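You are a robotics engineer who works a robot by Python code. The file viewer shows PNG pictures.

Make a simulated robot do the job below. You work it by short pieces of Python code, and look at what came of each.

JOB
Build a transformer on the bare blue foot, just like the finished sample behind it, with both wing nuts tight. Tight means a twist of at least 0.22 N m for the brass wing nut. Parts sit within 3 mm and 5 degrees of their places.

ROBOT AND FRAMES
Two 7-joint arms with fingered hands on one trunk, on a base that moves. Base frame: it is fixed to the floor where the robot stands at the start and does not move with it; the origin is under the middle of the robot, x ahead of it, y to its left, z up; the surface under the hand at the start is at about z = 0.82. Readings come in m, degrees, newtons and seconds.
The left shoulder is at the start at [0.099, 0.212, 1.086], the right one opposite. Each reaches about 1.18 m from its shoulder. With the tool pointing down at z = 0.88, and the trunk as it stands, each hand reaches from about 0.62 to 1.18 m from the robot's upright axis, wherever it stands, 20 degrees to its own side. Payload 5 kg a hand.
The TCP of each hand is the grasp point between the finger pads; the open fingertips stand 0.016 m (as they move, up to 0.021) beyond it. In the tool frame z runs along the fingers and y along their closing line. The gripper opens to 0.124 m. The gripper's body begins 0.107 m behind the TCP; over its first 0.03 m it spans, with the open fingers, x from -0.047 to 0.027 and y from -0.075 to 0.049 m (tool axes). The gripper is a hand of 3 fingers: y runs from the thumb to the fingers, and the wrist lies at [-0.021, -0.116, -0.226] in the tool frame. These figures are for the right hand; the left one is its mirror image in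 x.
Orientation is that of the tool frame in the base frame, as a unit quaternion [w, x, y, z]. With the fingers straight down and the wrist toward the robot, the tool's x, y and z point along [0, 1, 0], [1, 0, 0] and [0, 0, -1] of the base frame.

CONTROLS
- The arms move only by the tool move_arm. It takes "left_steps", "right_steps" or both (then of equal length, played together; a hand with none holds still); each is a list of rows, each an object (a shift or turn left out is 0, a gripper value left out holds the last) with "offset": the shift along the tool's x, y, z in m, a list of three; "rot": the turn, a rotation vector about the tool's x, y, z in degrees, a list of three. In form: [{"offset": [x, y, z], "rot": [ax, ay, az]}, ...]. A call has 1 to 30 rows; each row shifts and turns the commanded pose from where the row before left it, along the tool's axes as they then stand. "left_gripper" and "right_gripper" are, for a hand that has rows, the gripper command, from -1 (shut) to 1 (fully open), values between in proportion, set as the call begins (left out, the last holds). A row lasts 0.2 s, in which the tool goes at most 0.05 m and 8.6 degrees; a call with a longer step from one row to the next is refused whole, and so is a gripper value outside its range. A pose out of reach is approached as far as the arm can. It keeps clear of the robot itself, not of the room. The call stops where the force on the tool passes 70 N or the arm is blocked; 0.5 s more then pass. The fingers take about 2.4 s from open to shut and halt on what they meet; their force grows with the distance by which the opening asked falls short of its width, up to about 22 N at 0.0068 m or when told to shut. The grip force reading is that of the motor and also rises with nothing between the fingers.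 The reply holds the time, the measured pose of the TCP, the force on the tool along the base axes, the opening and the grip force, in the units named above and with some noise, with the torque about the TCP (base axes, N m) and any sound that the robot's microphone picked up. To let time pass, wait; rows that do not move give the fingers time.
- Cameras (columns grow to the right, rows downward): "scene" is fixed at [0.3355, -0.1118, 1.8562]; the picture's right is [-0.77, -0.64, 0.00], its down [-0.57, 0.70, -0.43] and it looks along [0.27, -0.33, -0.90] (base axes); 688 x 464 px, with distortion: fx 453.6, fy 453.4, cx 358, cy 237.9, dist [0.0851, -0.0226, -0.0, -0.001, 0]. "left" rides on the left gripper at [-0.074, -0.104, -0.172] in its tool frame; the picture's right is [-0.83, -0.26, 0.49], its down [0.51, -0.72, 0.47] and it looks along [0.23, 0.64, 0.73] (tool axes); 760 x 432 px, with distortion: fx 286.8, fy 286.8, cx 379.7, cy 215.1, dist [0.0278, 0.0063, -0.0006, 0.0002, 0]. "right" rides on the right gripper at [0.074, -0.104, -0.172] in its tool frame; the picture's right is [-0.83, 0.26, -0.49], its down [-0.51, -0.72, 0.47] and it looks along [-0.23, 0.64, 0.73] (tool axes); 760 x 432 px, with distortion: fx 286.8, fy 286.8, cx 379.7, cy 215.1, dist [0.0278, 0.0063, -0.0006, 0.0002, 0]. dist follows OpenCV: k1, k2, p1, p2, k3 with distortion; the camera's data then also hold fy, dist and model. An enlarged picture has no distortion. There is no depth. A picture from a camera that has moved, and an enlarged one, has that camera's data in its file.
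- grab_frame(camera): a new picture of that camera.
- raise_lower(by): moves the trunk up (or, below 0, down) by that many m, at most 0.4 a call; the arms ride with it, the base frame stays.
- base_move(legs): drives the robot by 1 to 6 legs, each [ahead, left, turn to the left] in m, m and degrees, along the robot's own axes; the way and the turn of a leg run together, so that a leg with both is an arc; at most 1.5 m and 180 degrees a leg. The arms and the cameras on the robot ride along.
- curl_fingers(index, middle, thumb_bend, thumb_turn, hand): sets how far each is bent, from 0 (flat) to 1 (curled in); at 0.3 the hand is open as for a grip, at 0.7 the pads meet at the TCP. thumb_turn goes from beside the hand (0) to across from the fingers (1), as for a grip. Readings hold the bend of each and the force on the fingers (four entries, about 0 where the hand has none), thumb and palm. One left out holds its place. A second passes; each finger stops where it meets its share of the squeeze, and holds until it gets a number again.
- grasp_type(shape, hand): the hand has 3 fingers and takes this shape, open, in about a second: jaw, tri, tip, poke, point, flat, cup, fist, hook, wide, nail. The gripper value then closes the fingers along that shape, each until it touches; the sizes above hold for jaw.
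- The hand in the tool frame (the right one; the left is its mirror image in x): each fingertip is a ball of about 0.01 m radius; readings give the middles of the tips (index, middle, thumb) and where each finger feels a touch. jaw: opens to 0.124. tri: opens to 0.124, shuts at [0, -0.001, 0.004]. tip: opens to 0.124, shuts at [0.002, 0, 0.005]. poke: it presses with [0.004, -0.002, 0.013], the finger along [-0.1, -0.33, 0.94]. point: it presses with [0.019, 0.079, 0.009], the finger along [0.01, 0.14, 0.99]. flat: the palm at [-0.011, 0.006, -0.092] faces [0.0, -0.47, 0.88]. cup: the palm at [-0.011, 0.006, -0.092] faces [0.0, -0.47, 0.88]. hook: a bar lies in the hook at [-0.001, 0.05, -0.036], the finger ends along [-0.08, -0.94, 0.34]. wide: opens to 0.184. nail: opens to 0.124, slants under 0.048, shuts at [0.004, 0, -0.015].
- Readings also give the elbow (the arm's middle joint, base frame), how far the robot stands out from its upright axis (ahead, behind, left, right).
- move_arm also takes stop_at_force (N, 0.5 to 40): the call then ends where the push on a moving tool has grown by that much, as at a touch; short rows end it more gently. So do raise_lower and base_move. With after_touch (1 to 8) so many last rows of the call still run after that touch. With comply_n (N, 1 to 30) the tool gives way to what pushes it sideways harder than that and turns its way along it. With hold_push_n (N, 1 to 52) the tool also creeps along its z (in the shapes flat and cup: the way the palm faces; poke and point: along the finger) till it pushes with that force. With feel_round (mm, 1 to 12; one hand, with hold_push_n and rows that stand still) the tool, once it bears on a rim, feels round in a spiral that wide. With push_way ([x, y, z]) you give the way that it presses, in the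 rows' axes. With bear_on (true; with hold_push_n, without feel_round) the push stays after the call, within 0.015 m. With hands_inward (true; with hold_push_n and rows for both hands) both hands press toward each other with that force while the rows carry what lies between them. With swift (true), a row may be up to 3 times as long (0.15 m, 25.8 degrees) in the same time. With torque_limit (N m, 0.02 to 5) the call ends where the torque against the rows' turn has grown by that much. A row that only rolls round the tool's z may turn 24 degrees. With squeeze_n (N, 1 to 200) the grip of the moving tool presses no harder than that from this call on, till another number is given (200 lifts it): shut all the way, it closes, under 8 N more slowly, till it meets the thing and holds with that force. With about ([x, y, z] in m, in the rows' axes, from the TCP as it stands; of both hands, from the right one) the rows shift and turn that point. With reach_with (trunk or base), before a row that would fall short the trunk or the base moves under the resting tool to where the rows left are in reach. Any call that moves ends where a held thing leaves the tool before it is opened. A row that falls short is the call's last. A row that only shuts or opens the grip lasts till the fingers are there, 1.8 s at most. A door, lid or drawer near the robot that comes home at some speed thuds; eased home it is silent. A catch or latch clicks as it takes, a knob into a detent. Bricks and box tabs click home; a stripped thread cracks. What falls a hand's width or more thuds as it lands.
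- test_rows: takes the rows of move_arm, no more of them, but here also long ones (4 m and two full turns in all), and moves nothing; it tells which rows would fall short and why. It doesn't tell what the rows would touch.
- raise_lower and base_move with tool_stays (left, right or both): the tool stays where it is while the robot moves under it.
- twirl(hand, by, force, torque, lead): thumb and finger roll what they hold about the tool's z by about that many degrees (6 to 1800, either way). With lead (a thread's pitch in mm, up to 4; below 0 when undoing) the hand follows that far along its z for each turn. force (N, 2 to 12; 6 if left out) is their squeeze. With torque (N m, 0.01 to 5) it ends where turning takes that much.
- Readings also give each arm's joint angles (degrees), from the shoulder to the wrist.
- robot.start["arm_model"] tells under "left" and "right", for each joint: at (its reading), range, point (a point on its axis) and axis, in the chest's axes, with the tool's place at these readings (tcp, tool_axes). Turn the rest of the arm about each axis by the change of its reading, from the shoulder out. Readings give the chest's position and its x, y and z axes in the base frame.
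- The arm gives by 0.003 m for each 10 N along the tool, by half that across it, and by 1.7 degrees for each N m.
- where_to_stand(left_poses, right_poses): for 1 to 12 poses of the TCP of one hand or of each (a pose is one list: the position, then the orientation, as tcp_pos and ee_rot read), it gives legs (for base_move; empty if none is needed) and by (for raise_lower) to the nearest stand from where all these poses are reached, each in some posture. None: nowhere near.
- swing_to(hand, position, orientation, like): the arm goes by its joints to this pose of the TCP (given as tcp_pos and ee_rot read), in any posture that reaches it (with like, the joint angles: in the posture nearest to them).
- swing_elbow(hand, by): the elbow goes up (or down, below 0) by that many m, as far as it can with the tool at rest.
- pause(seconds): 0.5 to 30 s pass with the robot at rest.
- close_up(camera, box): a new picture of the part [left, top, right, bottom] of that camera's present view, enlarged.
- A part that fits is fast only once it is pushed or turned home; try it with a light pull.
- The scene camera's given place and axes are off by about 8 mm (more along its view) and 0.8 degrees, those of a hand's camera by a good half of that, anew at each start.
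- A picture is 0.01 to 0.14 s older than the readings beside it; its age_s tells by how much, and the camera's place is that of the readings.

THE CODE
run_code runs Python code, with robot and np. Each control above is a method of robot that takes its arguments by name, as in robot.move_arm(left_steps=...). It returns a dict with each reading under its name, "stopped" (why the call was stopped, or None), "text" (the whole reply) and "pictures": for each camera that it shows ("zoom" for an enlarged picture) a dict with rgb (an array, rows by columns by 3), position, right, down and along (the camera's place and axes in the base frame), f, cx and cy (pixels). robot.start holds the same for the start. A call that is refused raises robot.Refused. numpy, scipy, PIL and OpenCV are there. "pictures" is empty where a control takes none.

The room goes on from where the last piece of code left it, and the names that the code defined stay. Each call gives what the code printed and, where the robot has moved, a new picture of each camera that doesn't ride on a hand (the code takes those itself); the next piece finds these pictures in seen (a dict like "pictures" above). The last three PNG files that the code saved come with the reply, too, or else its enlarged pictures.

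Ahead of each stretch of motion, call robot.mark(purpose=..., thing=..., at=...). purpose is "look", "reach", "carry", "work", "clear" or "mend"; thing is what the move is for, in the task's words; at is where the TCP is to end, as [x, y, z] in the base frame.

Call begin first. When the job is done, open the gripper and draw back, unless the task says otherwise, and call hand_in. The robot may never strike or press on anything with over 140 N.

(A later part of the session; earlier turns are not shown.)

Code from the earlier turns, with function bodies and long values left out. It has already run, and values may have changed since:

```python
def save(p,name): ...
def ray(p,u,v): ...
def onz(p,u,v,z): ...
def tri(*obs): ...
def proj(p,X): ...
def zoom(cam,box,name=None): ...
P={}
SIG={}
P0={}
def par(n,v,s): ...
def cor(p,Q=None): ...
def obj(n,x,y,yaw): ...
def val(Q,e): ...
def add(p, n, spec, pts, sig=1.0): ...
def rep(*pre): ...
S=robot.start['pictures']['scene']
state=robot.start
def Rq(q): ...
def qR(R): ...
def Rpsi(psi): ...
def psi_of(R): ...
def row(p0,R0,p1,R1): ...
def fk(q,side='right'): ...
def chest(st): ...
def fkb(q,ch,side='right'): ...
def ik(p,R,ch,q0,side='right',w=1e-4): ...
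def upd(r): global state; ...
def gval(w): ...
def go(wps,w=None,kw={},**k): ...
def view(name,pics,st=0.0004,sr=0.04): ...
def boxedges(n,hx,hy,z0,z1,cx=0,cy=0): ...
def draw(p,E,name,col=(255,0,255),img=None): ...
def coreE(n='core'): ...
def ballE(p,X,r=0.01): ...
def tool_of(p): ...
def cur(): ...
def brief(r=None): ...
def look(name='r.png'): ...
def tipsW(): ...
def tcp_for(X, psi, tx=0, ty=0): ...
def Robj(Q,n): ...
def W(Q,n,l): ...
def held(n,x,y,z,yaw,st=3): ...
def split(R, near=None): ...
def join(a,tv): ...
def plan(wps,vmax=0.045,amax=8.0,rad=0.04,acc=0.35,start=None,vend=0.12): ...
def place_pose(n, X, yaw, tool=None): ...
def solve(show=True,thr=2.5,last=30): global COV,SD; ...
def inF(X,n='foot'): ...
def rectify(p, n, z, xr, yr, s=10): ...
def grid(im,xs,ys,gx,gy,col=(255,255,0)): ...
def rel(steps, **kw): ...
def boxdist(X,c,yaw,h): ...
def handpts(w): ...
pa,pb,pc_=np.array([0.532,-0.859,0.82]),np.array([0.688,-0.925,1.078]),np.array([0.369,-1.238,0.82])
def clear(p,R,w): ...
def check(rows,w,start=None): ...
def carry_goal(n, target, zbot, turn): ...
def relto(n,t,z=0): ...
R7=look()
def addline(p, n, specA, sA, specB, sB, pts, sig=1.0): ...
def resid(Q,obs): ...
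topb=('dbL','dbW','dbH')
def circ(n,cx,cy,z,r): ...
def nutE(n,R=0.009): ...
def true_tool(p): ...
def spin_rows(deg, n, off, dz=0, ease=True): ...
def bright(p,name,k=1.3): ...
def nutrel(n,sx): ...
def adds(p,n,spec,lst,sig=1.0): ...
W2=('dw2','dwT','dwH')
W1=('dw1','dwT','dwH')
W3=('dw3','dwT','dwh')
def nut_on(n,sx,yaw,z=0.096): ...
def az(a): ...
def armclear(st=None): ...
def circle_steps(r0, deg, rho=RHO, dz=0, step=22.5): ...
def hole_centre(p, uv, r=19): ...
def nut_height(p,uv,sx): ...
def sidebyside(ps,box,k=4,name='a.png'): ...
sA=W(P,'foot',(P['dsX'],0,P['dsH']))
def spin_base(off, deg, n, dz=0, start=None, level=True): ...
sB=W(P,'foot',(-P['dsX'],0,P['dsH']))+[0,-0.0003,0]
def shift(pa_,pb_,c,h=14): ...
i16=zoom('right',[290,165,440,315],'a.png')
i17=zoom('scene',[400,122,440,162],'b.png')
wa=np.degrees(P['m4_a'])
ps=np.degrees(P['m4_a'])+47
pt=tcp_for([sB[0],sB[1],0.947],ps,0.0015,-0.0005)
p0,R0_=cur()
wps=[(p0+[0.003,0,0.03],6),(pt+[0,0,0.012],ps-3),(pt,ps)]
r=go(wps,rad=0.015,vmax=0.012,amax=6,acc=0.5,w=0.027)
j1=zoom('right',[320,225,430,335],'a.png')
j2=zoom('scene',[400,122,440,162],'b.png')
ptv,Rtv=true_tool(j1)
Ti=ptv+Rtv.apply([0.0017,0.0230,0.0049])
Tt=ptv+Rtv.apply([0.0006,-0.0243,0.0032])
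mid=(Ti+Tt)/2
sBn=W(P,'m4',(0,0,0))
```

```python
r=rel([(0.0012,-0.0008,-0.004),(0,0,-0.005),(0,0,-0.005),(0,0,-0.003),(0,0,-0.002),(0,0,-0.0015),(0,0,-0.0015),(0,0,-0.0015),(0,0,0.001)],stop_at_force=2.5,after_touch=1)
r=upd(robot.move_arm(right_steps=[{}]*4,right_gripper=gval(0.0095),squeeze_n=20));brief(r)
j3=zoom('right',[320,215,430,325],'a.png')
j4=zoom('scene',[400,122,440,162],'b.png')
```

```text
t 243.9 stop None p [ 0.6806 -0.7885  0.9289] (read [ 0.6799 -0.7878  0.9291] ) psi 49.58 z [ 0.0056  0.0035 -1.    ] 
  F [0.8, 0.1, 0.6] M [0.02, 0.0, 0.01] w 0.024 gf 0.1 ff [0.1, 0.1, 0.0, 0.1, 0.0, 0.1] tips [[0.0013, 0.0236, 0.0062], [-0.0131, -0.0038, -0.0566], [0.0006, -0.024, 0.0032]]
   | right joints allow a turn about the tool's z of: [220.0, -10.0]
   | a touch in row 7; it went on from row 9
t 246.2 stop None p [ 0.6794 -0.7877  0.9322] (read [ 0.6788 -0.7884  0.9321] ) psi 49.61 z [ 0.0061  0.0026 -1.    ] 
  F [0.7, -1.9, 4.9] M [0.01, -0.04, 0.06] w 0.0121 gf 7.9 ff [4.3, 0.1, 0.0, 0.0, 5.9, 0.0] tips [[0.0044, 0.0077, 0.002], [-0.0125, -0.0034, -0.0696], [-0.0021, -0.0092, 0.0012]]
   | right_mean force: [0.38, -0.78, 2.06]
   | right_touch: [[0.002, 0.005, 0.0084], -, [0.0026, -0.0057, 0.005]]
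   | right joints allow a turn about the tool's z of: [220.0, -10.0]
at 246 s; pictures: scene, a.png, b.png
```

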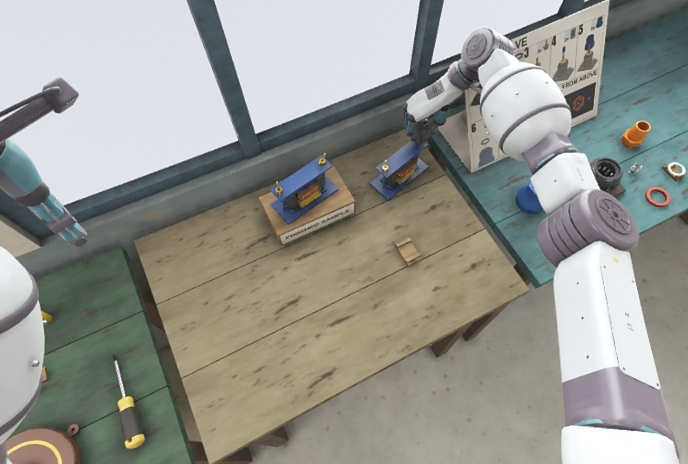

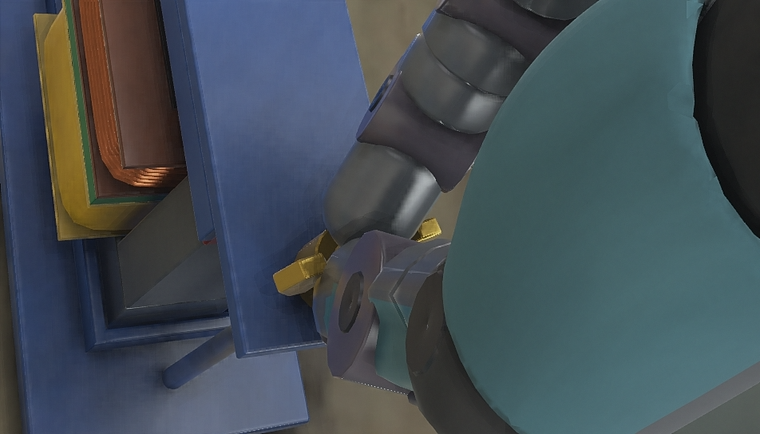

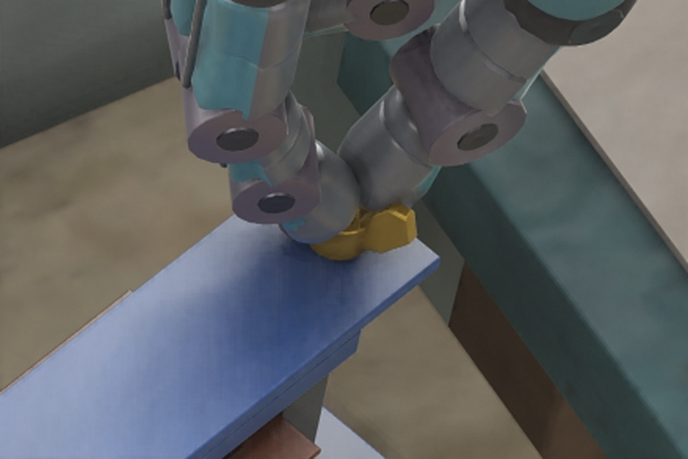

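```python
robot.mark(purpose='mend',thing='second wing nut',at=[0.6798,-0.788,0.9285])
r=upd(robot.move_arm(right_steps=[{}]*3,right_gripper=gval(0.024),squeeze_n=200));brief(r)
j5=zoom('scene',[400,122,440,162],'c.png')
```

```text
t 248.3 stop None p [ 0.6795 -0.7878  0.9321] (read [ 0.6792 -0.7887  0.9326] ) psi 49.54 z [ 0.0041  0.0018 -1.    ] 
  F [0.5, 0.1, -0.3] M [0.01, 0.02, -0.03] w 0.0261 gf 0.0 ff [0.0, 0.1, 0.1, 0.0, 0.0, 0.0] tips [[0.0019, 0.0218, 0.0048], [-0.0117, -0.005, -0.058], [0.0, -0.0235, 0.0029]]
   | right_mean force: [0.01, -0.05, 0.48]
   | right joints allow a turn about the tool's z of: [220.0, -10.0]
at 248 s; pictures: scene, c.png
```

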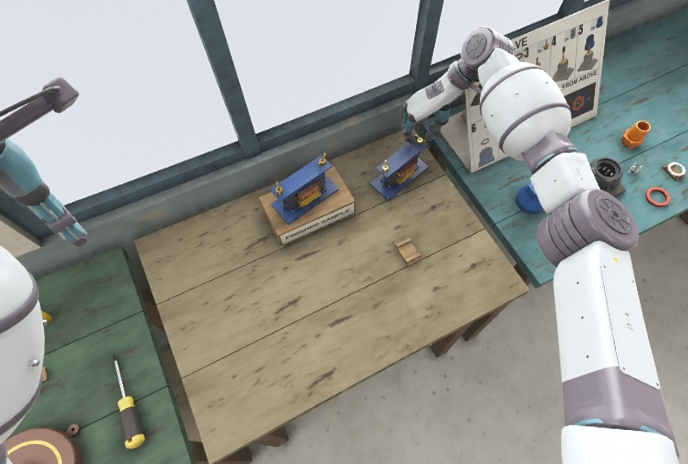

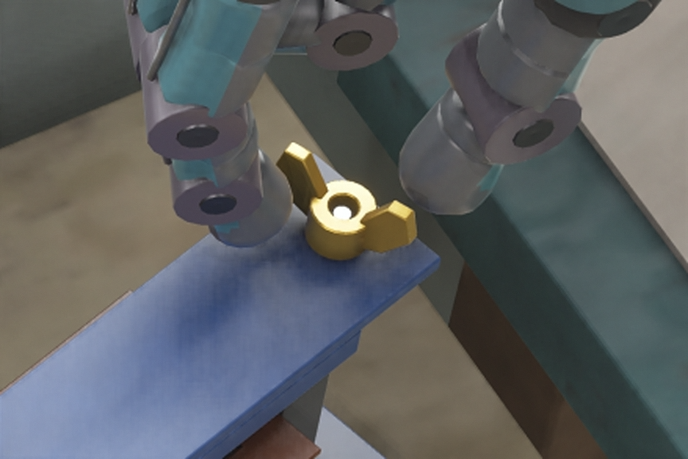

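```python
r=rel([(0,0.0003,-0.002),(0,0,-0.002),(0,0,0),(0,0,0)],right_gripper=gval(0.0145))
j6=zoom('right',[320,215,430,325],'a.png')
j7=zoom('scene',[400,122,440,162],'b.png')
```

```text
t 249.6 stop None p [ 0.6781 -0.7866  0.9272] (read [ 0.6788 -0.7879  0.9262] ) psi 49.63 z [ 0.0042  0.0034 -1.    ] 
  F [0.2, -0.5, 4.7] M [-0.02, 0.04, 0.0] w 0.0171 gf 10.5 ff [8.0, 0.0, 0.0, 0.1, 9.2, 0.1] tips [[0.0034, 0.0146, 0.0041], [-0.0123, -0.0049, -0.0632], [-0.0002, -0.0156, 0.0015]]
   | right_mean force: [0.01, -0.26, 3.76]
   | right_touch: [[0.0015, 0.0081, 0.0056], -, [0.0013, -0.0071, 0.0056]]
   | right joints allow a turn about the tool's z of: [220.0, -10.0]
at 250 s; pictures: scene, a.png, b.png
```

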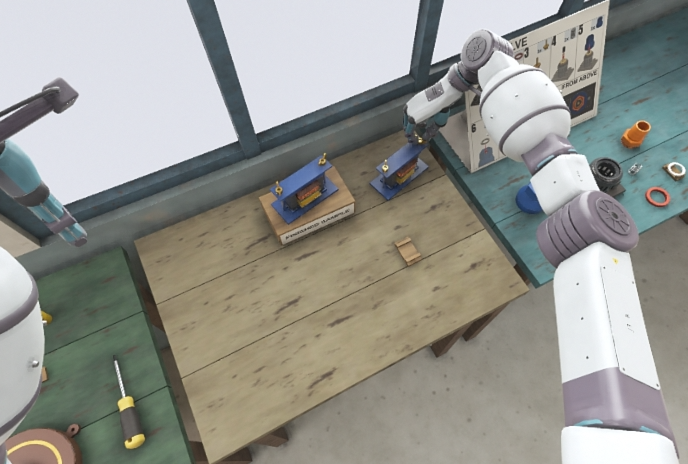

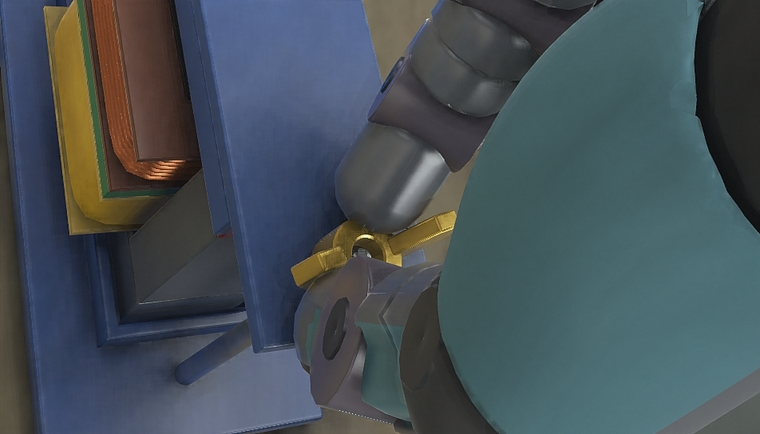

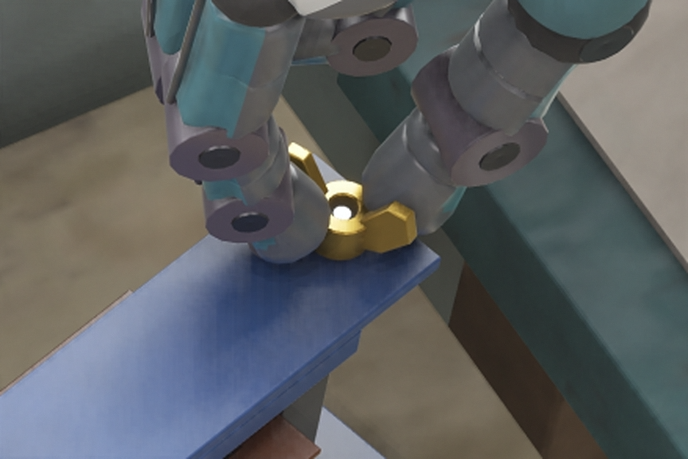

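```python
robot.mark(purpose='work',thing='second wing nut',at=list(cur()[0]))
rows=spin_base([0.0014,0.0003,0.004],70,15,-0.0003)
r=upd(robot.move_arm(right_steps=rows,torque_limit=0.30));brief(r)
j8=zoom('right',[320,215,430,325],'a.png')
j9=zoom('scene',[400,122,440,162],'b.png')
j10=zoom('scene',[362,130,445,205],'c.png')
```

```text
t 255.6 stop None p [ 0.6802 -0.7879  0.9283] (read [ 0.6779 -0.7867  0.9288] ) psi -20.17 z [ 0.007 -0.004 -1.   ] 
  F [1.4, 3.2, 2.8] M [0.03, -0.08, 0.27] w 0.0123 gf 1.5 ff [12.3, 0.0, 0.1, 0.0, 7.5, 0.0] tips [[0.0038, 0.0149, 0.005], [-0.0131, -0.0038, -0.0628], [-0.0063, -0.0175, 0.0031]]
   | right_touch: [[-0.0011, 0.0138, 0.007], -, [0.0018, -0.0165, 0.0006]]
   | right joints allow a turn about the tool's z of: [150.0, -80.0]
at 256 s; pictures: scene, a.png, b.png, c.png
```

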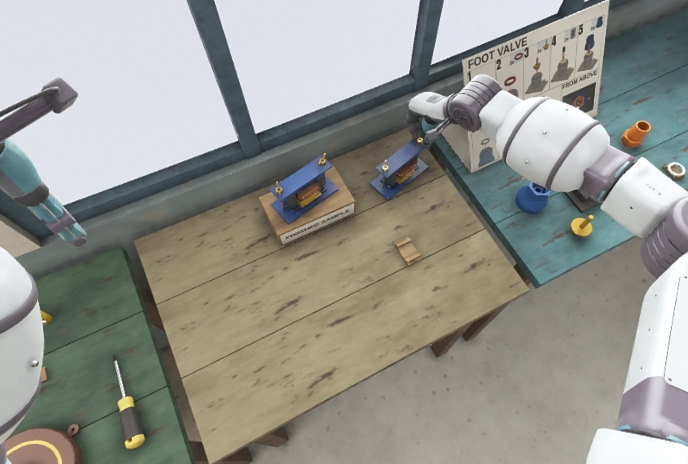

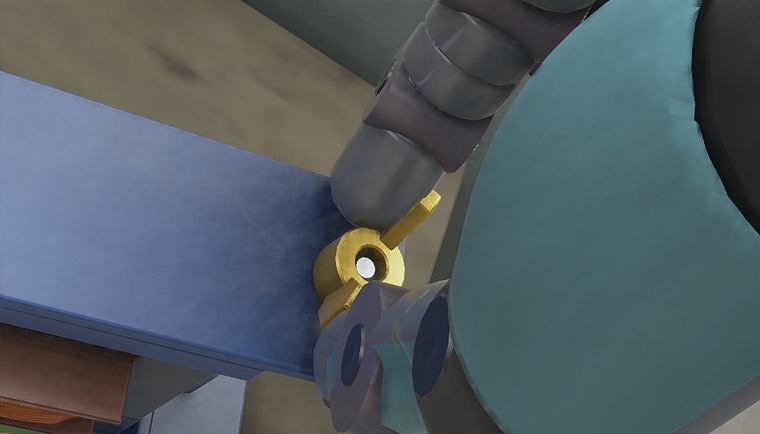

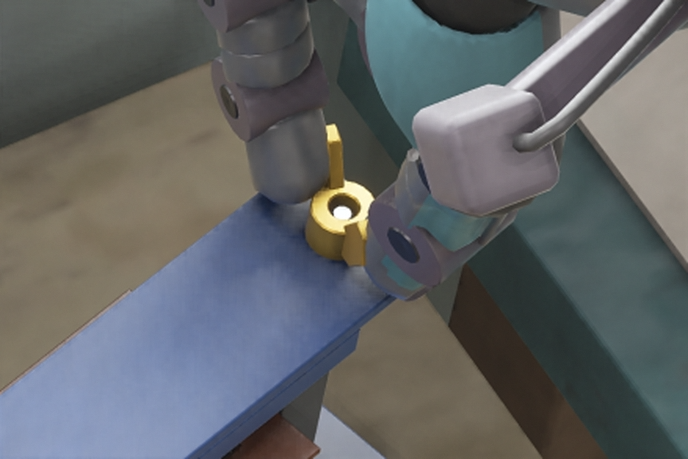

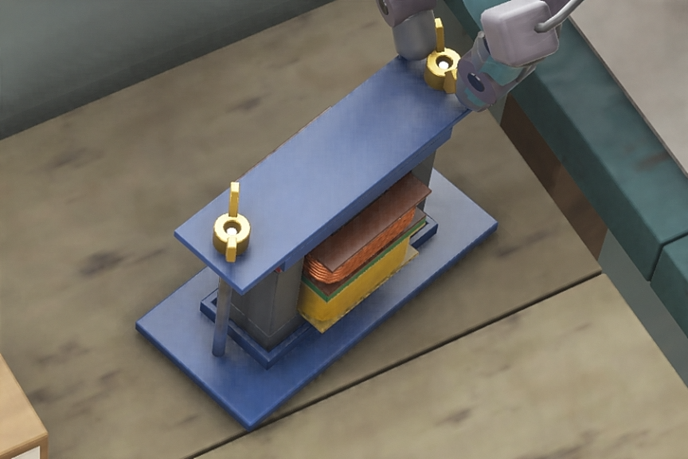

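```python
def meanM(n=3):
    M=[];F=[];T=[];C=[]
    for i in range(n):
        r=upd(robot.pause(seconds=0.5));M.append(r['right_moment']);F.append(r.get('right_mean force',r['right_contact_force']));T.append(r['right_fingertips']);C.append((r.get('right_touch'),r['right_finger forces']))
    print('M',np.array(M)[:,2],'mean',np.mean(M,0),'F',np.mean(F,0));print(np.mean(T,0)[[0,2]]);print(C[-1])
    return np.mean(M,0)
meanM(3)
view('v38',[j8],0.0015,0.06)
nut_on('m5',-1,-38,0.0908)
for k in ('m5_r0','m5_r1'): SIG[k]=np.radians(0.5)
P['m5_x']=P0['m5_x']=P['m4_x'];P['m5_y']=P0['m5_y']=P['m4_y']
add(j8,'m5',(0,0,'dnH'),[(370,262)],1.5);add(j9,'m5',(0,0,'dnH'),[(343,207)])
adds(j8,'m5',W2,[((1,1),(432,190)),((1,-1),(441,198))],2)
adds(j9,'m5',W2,[((1,1),(327,125)),((1,-1),(339,124))],2)
solve(last=6,thr=1.5);nutrel('m5',-1)
ptv,Rtv=true_tool(j8)
for t in ([0.0038,0.0149,0.005],[-0.0063,-0.0175,0.0031]): print('tip in nut',inF(ptv+Rtv.apply(t),'m5'))
print('axis in tool',Rtv.inv().apply(W(P,'m5',(0,0,0.012))-ptv))
```

```text
M [0.26 0.24 0.27] mean [ 0.04   -0.02    0.2567] F [1.58 2.2  3.46]
[[ 0.0038  0.0149  0.005 ]
 [-0.0063 -0.0175  0.0031]]
([[-0.0017, 0.0141, 0.0075], None, [0.0012, -0.0176, 0.0013]], [11.6, 0.0, 0.1, 0.0, 6.7, 0.0])
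rms 0.7576866052773679 last 0.5595877744001372
bottom-stud [-0.1074 -0.2064 -7.3672] top-stud [-0.1046 -0.2083  2.4605] axis [ 0.0003 -0.0002  1.    ] yaw -40.67830770934544
tip in nut [13.9214  9.339  12.4217]
tip in nut [-12.9036 -11.4714  14.0712]
axis in tool [-0.0001 -0.0014  0.0053]
at 257 s; pictures: scene
```

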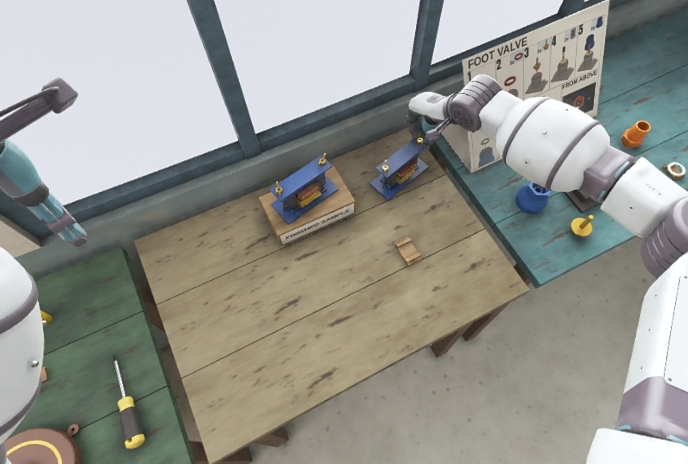

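```python
import inspect
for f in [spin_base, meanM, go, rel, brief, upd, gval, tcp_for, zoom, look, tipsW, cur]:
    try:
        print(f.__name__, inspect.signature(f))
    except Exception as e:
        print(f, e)
print({k:(v if k not in('pictures','text') else '...') for k,v in state.items()} if isinstance(state,dict) else state)
z1=zoom('right',[320,215,430,325],'k1')
z2=zoom('scene',[362,130,445,205],'k2')
```

```text
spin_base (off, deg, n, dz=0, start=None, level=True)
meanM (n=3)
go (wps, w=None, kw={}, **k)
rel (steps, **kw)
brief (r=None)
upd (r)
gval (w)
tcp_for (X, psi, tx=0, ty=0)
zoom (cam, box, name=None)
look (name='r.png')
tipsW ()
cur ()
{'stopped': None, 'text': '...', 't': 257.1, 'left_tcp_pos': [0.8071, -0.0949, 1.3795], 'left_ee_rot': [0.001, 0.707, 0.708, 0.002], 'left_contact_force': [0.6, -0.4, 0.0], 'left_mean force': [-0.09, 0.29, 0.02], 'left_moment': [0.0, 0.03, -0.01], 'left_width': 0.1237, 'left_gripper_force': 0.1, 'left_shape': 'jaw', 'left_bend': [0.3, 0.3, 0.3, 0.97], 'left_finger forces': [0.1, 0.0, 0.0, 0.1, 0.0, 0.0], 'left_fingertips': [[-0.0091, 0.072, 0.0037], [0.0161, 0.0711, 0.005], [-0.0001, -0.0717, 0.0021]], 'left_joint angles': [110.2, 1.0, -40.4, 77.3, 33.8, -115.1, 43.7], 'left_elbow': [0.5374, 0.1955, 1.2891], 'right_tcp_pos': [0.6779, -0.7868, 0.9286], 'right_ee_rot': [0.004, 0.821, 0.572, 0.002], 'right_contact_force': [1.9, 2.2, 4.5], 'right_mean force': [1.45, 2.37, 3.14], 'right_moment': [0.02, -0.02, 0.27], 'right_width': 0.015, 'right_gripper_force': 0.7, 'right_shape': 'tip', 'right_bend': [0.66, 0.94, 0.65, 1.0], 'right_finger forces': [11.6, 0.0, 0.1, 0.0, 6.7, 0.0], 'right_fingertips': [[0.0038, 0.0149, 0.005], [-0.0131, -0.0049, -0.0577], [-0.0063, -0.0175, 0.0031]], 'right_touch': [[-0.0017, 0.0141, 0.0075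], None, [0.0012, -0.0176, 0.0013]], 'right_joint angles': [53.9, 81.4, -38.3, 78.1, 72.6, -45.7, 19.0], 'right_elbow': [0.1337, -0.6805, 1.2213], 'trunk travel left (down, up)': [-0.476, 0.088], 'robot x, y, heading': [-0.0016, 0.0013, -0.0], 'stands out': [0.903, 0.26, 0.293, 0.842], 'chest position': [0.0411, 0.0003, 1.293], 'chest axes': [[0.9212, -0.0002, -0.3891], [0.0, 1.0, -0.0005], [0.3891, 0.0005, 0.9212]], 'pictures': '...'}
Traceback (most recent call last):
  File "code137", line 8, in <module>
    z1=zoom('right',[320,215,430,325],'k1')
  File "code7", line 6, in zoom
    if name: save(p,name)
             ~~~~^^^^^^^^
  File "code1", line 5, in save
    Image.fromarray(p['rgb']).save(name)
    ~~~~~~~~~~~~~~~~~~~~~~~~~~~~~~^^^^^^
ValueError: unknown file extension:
at 257 s; pictures: 730_zoom.png
```

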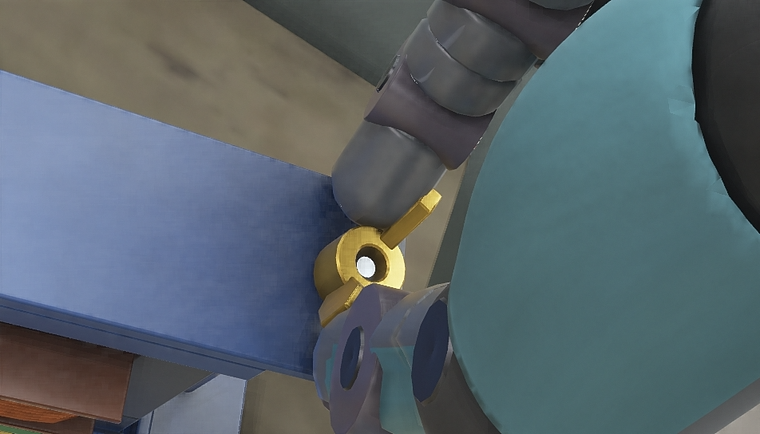

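```python
rows=spin_base((-0.0001,-0.0014),12,4,dz=0.0008)
for r_ in rows: print(r_)
print(cur()[0], psi_of(cur()[1]))
import dis
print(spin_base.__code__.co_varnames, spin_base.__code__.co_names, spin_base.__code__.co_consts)
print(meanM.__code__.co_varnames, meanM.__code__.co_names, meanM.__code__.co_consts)
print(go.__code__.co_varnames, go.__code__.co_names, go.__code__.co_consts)
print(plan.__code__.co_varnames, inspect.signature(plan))
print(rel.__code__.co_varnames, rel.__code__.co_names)
print(gval(0.0145), gval(0.027))
```

```text
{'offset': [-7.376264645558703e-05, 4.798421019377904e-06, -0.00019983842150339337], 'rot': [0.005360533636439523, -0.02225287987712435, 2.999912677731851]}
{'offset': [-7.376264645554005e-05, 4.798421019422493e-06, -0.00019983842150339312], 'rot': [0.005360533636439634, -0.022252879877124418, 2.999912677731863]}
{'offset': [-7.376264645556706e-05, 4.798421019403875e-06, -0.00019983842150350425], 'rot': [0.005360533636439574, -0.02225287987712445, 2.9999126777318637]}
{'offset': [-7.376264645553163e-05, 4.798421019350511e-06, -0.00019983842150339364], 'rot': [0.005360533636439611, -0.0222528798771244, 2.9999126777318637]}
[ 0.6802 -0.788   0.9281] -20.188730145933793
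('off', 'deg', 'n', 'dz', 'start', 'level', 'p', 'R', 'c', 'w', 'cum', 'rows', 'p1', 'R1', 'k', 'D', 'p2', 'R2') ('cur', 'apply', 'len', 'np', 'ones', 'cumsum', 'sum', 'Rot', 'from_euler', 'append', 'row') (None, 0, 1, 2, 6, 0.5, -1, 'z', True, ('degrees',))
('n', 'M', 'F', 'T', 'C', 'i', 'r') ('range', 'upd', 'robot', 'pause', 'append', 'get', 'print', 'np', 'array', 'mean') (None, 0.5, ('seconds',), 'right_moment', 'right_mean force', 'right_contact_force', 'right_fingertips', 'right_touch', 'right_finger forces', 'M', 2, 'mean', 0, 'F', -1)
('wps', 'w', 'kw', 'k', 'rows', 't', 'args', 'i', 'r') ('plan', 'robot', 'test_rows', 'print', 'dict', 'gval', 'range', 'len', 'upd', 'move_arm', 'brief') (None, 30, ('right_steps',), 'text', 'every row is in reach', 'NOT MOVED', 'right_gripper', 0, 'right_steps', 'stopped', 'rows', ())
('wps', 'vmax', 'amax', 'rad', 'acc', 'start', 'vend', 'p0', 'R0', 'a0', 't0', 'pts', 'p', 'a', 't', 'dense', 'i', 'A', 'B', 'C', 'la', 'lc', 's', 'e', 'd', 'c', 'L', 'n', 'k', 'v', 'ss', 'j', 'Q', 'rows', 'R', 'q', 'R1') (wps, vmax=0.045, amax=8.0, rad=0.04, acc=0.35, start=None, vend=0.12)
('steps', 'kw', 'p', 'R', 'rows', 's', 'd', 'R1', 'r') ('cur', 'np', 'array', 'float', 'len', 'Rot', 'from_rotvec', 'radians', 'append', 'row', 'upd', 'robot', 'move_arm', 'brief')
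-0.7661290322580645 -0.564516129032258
at 257 s; pictures: none, as the robot has not moved
```

```python
robot.mark(purpose='work', thing='far brass wing nut', at=[0.679,-0.787,0.9293])
rows=spin_base((-0.0001,-0.0014),12,4,dz=0.0008)
r=robot.move_arm(right_steps=rows, torque_limit=0.07)
upd(r); brief(r)
meanM(3)
z1=zoom('right',[320,215,430,325],'k1.png')
```

```text
t 258.2 stop None p [ 0.6795 -0.788   0.9276] (read [ 0.6783 -0.7871  0.9286] ) psi -31.77 z [ 0.0056 -0.0067 -1.    ] 
  F [2.1, 4.2, 2.1] M [0.03, -0.02, 0.29] w 0.0149 gf 0.9 ff [13.1, 0.0, 0.0, 0.0, 7.7, 0.0] tips [[0.0038, 0.0149, 0.005], [-0.0125, -0.0041, -0.0599], [-0.0061, -0.0193, 0.0025]]
   | right_touch: [[-0.0018, 0.0133, 0.0058], -, [0.0008, -0.0166, 0.0025]]
   | right joints allow a turn about the tool's z of: [140.0, -100.0]
M [0.3 0.3 0.3] mean [ 0.0367 -0.05    0.3   ] F [2.5967 3.7867 1.4367]
[[ 0.0038  0.0149  0.005 ]
 [-0.0061 -0.0193  0.0025]]
([[-0.0017, 0.0137, 0.0066], None, [0.0003, -0.0174, 0.002]], [13.1, 0.0, 0.0, 0.0, 7.6, 0.1])
at 260 s; pictures: scene, k1.png
```

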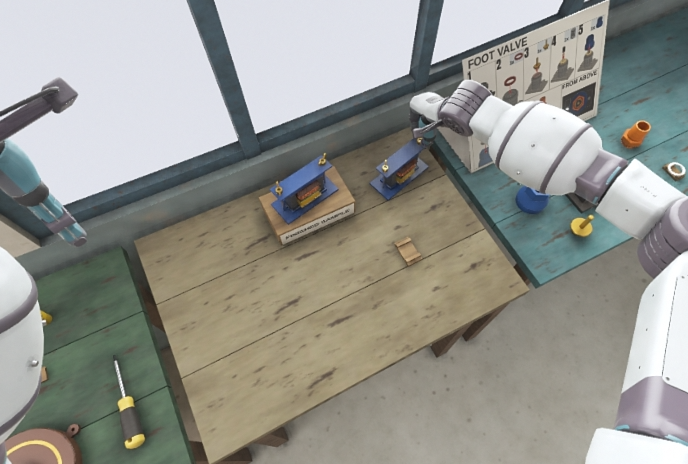

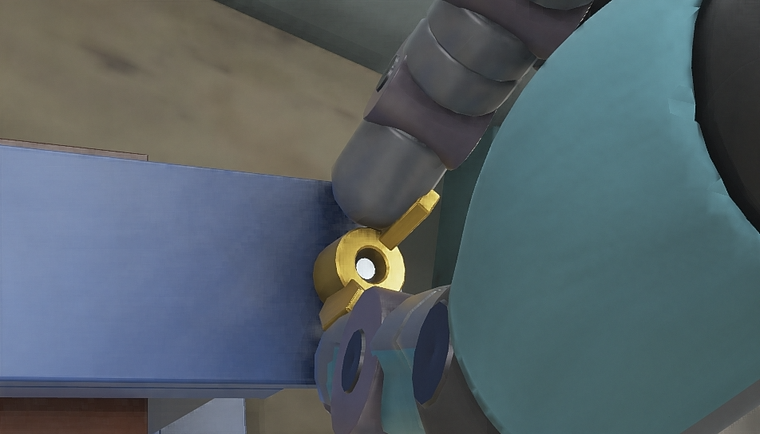

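```python
k3=zoom('scene',[366,145,406,185],'k3.png')
k4=look('k4.png')
print(W1,W2,W3,topb)
print(sA,sB)
```

```text
('dw1', 'dwT', 'dwH') ('dw2', 'dwT', 'dwH') ('dw3', 'dwT', 'dwh') ('dbL', 'dbW', 'dbH')
[ 0.6938 -0.6644  0.918 ] [ 0.6776 -0.7874  0.9182]
at 260 s; pictures: k3.png, k4.png
```

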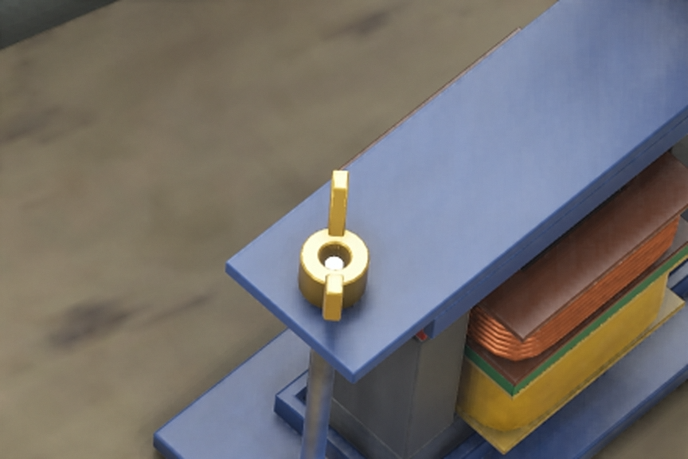

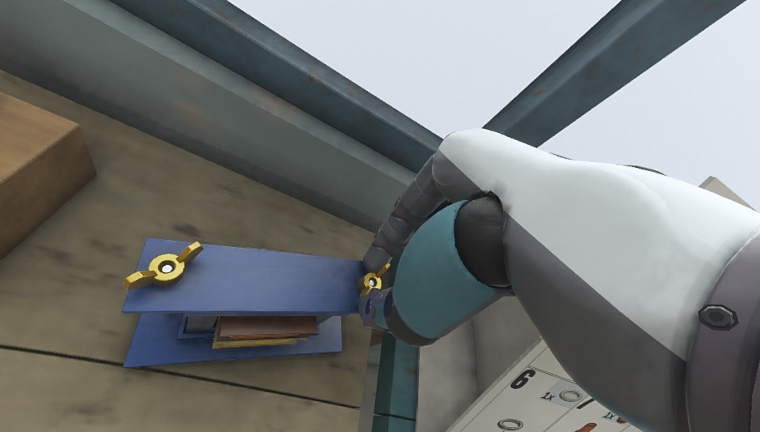

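```python
def onz(p,uv,z):
    d=np.array(p['along'])+np.array(p['right'])*(uv[0]-p['cx'])/p['f']+np.array(p['down'])*(uv[1]-p['cy'])/p.get('fy',p['f'])
    o=np.array(p['position']); return o+d*(z-o[2])/d[2]
k5=zoom('right',[110,225,220,305],'k5.png')
print({k:(round(P[k],5) if np.isscalar(P[k]) else P[k]) for k in ['dw1','dw2','dw3','dwT','dwH','dwh','dbL','dbW','dbH']})
a=onz(k3,(340,172),0.928); b=onz(k3,(332,308),0.928)
print(a,b,(a+b)/2,np.degrees(np.arctan2(*(a-b)[[1,0]])))
print({k:v for k,v in k5.items() if k!='rgb'})
```

```text
{'dw1': np.float64(0.01112), 'dw2': np.float64(0.0158), 'dw3': np.float64(0.0179), 'dwT': np.float64(0.00155), 'dwH': np.float64(0.01886), 'dwh': np.float64(0.01182), 'dbL': np.float64(0.07472), 'dbW': np.float64(0.0197), 'dbH': np.float64(0.01119)}
[ 0.7002 -0.6603  0.928 ] [ 0.6802 -0.6319  0.928 ] [ 0.6902 -0.6461  0.928 ] -54.72553487668307
{'position': array([ 0.628 , -0.6683,  1.0983]), 'right': array([-0.2175, -0.8401,  0.4969]), 'down': array([-0.8779, -0.0541, -0.4757]), 'along': array([ 0.4266, -0.5397, -0.7258]), 'f': 1573.3, 'cx': 1533.4, 'cy': -54.0, 'age_s': 0.115, 'cam': 'right'}
at 260 s; pictures: k5.png
```

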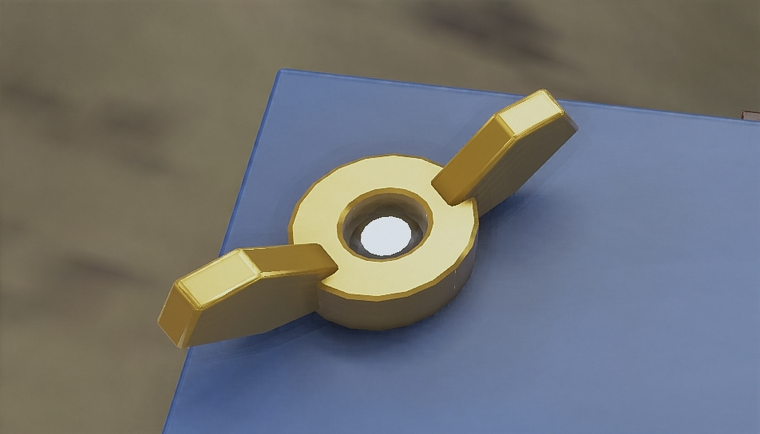

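```python
a=onz(k5,(553,100),0.9297); b=onz(k5,(187,295),0.9297)
print(a,b,(a+b)/2,np.linalg.norm(a-b),np.degrees(np.arctan2(*(a-b)[[1,0]])))
print(onz(k5,(386,235),0.918))
print(tcp_for(np.array([sA[0],sA[1],0.9285]),-8,0.0015,-0.0005))
p,R=cur(); print(p,psi_of(R),R.as_matrix())
print(state['right_joint angles'])
```

```text
[ 0.7022 -0.6716  0.9297] [ 0.6841 -0.6459  0.9297] [ 0.6931 -0.6588  0.9297] 0.031516682201950974 -54.90825408377681
[ 0.693  -0.6586  0.918 ]
[ 0.6941 -0.666   0.9285]
[ 0.6794 -0.788   0.9277] -31.750452945793306 [[ 0.5262  0.8503  0.0053]
 [ 0.8503 -0.5262 -0.0077]
 [-0.0038  0.0086 -1.    ]]
[54.3, 80.9, -38.4, 80.8, 61.3, -50.5, 37.5]
at 260 s; pictures: none, as the robot has not moved
```

```python
robot.mark(purpose='clear', thing='far brass wing nut', at=[0.679,-0.787,0.957])
p,R=cur()
rows=spin_base((-0.0001,-0.0014),-24,4,dz=0.001)
# then straight up
up=R.inv().apply([0,0,1.0])
for d in (0.006,0.011,0.011):
    rows.append({'offset':[0,0,-d],'rot':[0,0,0]})
r=robot.move_arm(right_steps=rows,right_gripper=gval(0.027))
upd(r); brief(r)
k6=zoom('right',[320,215,430,355],'k6.png')
tgt=tcp_for(np.array([sA[0],sA[1],0.9290]),-8,0.0005,-0.001)
print(tgt)
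wps=[(tgt+np.array([0,0,0.030]),-8),(tgt,-8)]
rows=plan(wps,vmax=0.035,rad=0.008)
rows=rows[0] if isinstance(rows,tuple) else rows
print(len(rows)); print(np.round([r_['offset'] for r_ in rows],4))
```

```text
t 262.0 stop None p [ 0.6777 -0.7894  0.9556] (read [ 0.6771 -0.7888  0.9555] ) psi -8.64 z [ 0.0075 -0.0027 -1.    ] 
  F [-0.7, 0.0, -0.3] M [-0.01, 0.02, 0.0] w 0.026 gf 0.1 ff [0.1, 0.1, 0.0, 0.1, 0.0, 0.1] tips [[0.0007, 0.0237, 0.0064], [-0.0128, -0.0044, -0.0571], [0.0004, -0.0236, 0.003]]
   | right joints allow a turn about the tool's z of: [170.0, -80.0]
[ 0.6947 -0.665   0.929 ]
7
[[ 0.012  -0.0002 -0.0003]
 [ 0.0239 -0.0003 -0.0007]
 [ 0.0342 -0.0004 -0.001 ]
 [ 0.0342 -0.0003 -0.0009]
 [ 0.0213 -0.0001  0.0093]
 [ 0.      0.      0.0161]
 [ 0.      0.      0.0041]]
at 262 s; pictures: scene, k6.png
```

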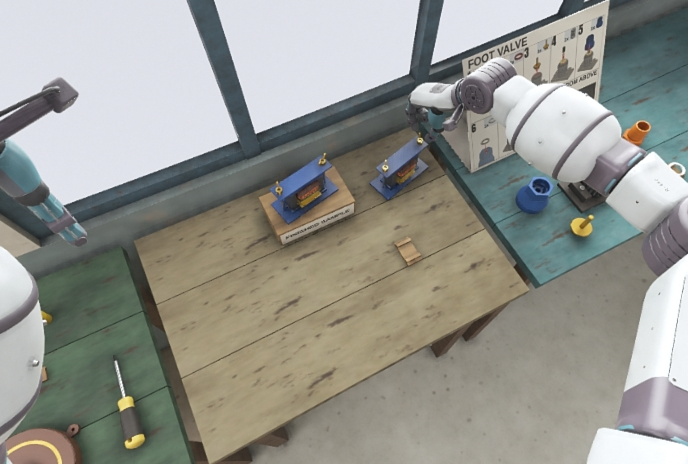

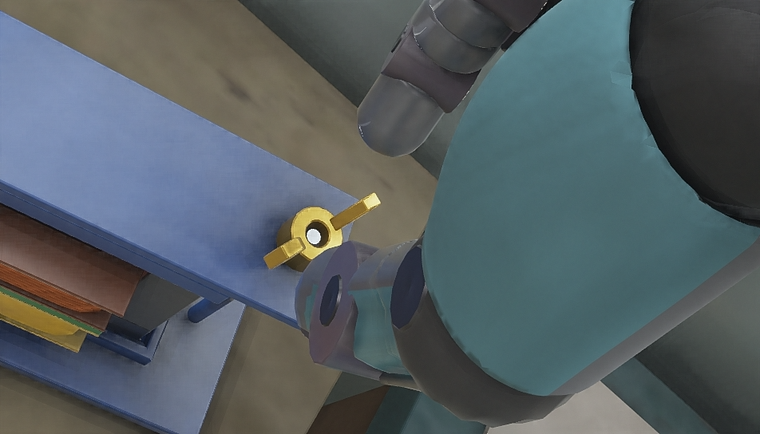

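```python
robot.mark(purpose='reach', thing='near brass wing nut', at=[float(x) for x in tgt])
wps=[(tgt+np.array([0,0,0.033]),-8),(tgt,-8)]
go(wps,vmax=0.028,rad=0.006)
k7=zoom('right',[320,215,430,325],'k7.png')
```

```text
9 rows
t 264.1 stop None p [ 0.6944 -0.6634  0.9285] (read [ 0.6935 -0.6625  0.9281] ) psi -8.16 z [-0.0049 -0.0027 -1.    ] 
  F [0.3, 0.4, -0.4] M [0.01, -0.01, -0.03] w 0.026 gf 0.0 ff [0.0, 0.0, 0.0, 0.0, 0.0, 0.0] tips [[0.0007, 0.0237, 0.0064], [-0.0128, -0.0044, -0.0571], [0.0004, -0.0236, 0.003]]
   | right joints allow a turn about the tool's z of: [170.0, -160.0]
at 264 s; pictures: scene, k7.png
```

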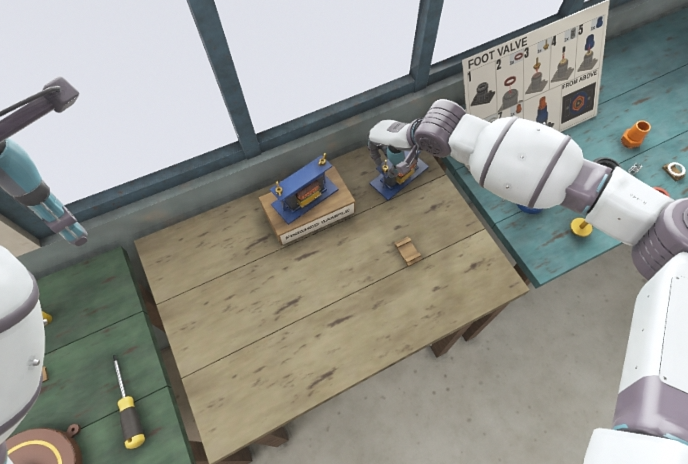

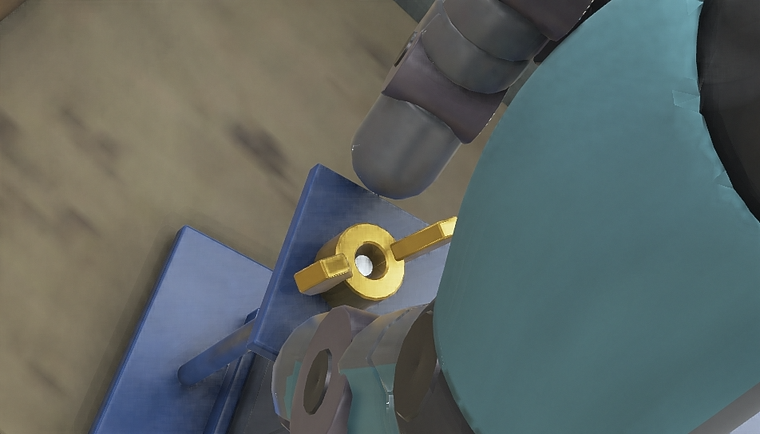

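```python
robot.mark(purpose='work', thing='near brass wing nut', at=[0.694,-0.664,0.9285])
off=(-0.0001,-0.001)
rows=[{'offset':[0,0,0],'rot':[0,0,0]}]+spin_base(off,85,16,dz=-0.0002)
t=robot.test_rows(right_steps=rows); print(t['text'][:300])
if 'every row is in reach' in t['text']:
    r=robot.move_arm(right_steps=rows,right_gripper=gval(0.0145),torque_limit=0.28)
    upd(r); brief(r)
    k8=zoom('right',[320,215,430,325],'k8.png')
```

```text
every row is in reach
right fingertips at the last pose, as now bent (base frame): [[0.693, -0.689, 0.922], [0.681, -0.661, 0.986], [0.695, -0.641, 0.925]]
t 268.6 stop None p [ 0.6921 -0.6652  0.9295] (read [ 0.6938 -0.6647  0.9294] ) psi -92.77 z [-0.0026  0.0093 -1.    ] 
  F [-1.9, 0.4, 1.1] M [0.0, -0.03, 0.02] w 0.0141 gf 3.7 ff [2.5, 0.1, 0.0, 0.1, 3.1, 0.0] tips [[0.0026, 0.0145, 0.004], [-0.0124, -0.0038, -0.067], [-0.001, -0.0164, 0.0032]]
   | right_touch: [[-0.0013, 0.0083, 0.0062], -, [0.0066, -0.0117, 0.0028]]
   | right joints allow a turn about the tool's z of: [80.0, -250.0]
at 269 s; pictures: scene, k8.png
```

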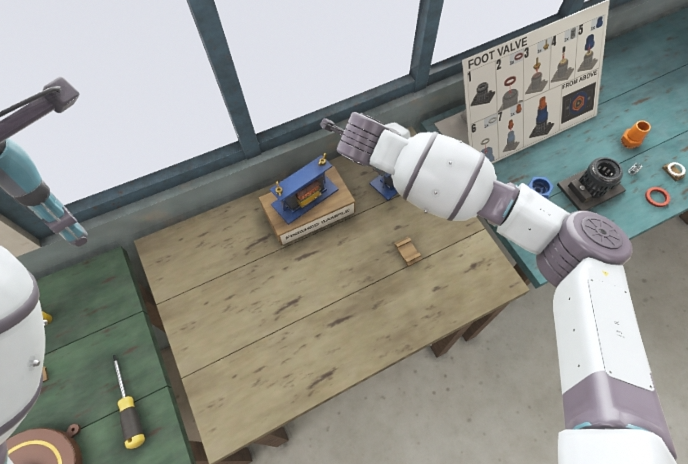

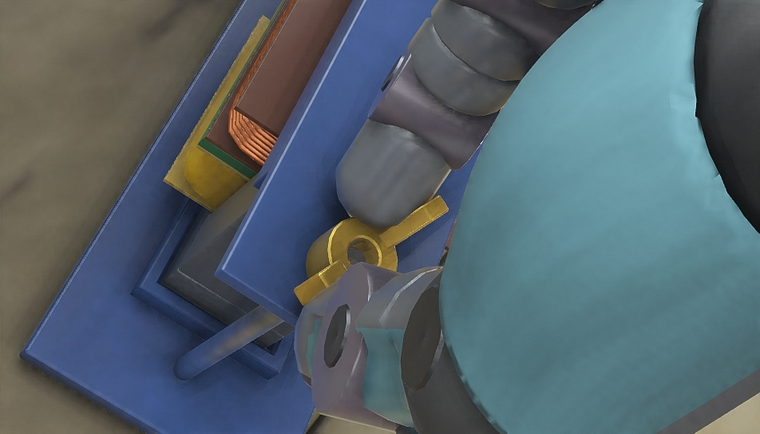

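```python
k9=zoom('right',[350,255,400,305],'k9.png')
a=onz(k8,(441,199),0.9297); b=onz(k8,(297,292),0.9297)
print(a,b,(a+b)/2,np.linalg.norm(a-b),np.degrees(np.arctan2(*(a-b)[[1,0]])))
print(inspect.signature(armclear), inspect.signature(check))
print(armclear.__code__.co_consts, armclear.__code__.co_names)
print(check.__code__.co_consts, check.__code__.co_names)
try: print(armclear())
except Exception as e: print(e)
print(state['right_joint angles'], state['right_elbow'])
print([ (j['range']) for j in robot.start['arm_model']['right']['joints']] if 'joints' in robot.start['arm_model']['right'] else robot.start['arm_model']['right'])
```

```text
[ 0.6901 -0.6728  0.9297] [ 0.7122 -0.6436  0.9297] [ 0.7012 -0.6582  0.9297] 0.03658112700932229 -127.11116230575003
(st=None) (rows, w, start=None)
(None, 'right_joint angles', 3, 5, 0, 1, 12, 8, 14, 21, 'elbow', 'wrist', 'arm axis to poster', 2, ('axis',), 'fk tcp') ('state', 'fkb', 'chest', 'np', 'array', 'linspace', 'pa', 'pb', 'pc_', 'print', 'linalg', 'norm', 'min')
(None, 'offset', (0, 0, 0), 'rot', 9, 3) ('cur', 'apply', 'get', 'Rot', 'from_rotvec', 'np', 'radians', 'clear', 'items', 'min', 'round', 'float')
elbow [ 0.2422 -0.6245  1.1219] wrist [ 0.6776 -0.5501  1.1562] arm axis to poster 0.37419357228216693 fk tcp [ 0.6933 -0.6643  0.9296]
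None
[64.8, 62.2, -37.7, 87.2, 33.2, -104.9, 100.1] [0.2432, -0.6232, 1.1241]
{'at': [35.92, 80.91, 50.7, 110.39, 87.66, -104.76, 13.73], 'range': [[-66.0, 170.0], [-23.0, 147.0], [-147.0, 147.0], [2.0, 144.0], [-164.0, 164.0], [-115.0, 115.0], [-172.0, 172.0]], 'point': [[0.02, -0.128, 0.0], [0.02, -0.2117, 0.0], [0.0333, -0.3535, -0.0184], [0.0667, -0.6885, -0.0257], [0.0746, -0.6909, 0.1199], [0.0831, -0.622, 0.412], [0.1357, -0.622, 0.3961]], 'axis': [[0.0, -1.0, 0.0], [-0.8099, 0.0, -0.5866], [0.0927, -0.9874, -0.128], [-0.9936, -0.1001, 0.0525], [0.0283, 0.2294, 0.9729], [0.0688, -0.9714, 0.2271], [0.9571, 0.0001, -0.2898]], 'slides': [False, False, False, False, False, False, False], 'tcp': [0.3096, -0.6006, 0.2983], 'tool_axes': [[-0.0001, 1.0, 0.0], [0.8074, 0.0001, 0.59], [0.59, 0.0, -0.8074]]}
at 269 s; pictures: k9.png
```

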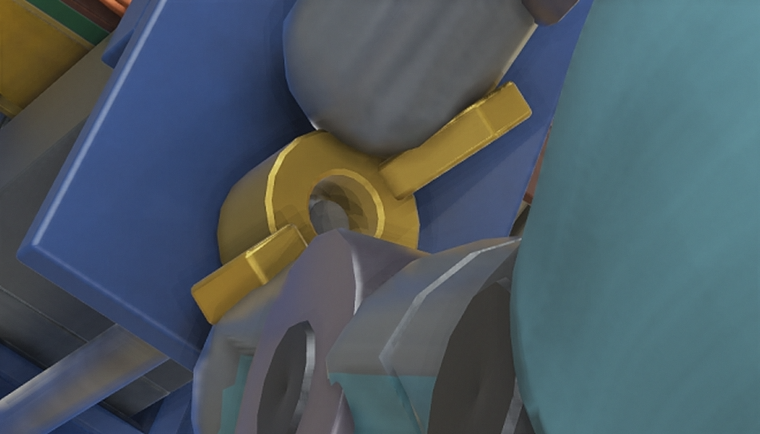

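```python
off=(0.0,0.0)
for d in (20,40,60,78):
    rows=spin_base(off,d,int(d/5.2)+1)
    t=robot.test_rows(right_steps=rows); print(d,t['text'][:200].replace('\n',' | '))
    try: print(check(rows,0.0145))
    except Exception as e: print('err',e)
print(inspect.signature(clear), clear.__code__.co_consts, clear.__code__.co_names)
```

```text
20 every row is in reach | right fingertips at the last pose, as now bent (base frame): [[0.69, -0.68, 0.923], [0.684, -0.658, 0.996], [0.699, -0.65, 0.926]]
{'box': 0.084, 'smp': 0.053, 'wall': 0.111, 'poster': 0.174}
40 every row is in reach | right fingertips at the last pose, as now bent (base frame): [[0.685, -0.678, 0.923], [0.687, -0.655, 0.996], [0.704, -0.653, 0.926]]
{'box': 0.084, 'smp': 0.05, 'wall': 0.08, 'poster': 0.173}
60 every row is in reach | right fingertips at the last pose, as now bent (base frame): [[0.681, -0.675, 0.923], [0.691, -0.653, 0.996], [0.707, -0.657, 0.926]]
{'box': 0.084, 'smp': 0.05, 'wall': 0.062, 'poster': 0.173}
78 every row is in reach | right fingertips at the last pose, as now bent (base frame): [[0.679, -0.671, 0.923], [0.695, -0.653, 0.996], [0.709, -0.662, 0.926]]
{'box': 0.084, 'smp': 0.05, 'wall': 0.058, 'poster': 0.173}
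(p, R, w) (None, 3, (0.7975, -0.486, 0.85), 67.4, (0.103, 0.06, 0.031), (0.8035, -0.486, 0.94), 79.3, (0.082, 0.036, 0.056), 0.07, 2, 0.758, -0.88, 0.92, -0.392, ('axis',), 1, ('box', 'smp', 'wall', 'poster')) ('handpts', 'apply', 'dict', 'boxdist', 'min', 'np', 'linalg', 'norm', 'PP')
at 269 s; pictures: scene
```

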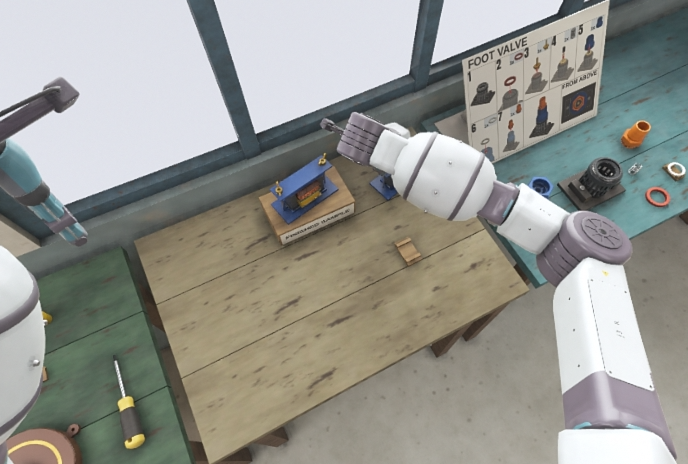

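```python
robot.mark(purpose='work', thing='near brass wing nut', at=[0.694,-0.664,0.9285])
p,R=cur()
rows=spin_base((0.0,0.0),46,9,dz=-0.0005)
r=robot.move_arm(right_steps=rows,torque_limit=0.25)
upd(r); brief(r)
k10=zoom('right',[350,255,400,305],'k10.png')
armclear(); print(state['right_joint angles'])
```

```text
t 271.0 stop None p [ 0.691  -0.6647  0.9285] (read [ 0.6934 -0.6643  0.9282] ) psi -138.98 z [ 0.0008  0.0068 -1.    ] 
  F [0.4, 2.1, 0.5] M [0.01, -0.01, 0.07] w 0.0157 gf 4.4 ff [2.5, 0.1, 0.0, 0.0, 4.2, 0.1] tips [[0.0035, 0.0147, 0.0039], [-0.0118, -0.0037, -0.0657], [-0.0023, -0.0174, 0.0035]]
   | right_touch: [[-0.0024, 0.0097, 0.0051], -, [0.0048, -0.0117, 0.0032]]
   | right joints allow a turn about the tool's z of: [40.0, -290.0]
elbow [ 0.3265 -0.6017  1.2008] wrist [ 0.7663 -0.5742  1.1553] arm axis to poster 0.356265067489737 fk tcp [ 0.6936 -0.6642  0.9288]
[93.9, 58.6, -75.1, 67.7, 60.8, -115.3, 143.3]
at 271 s; pictures: scene, k10.png
```

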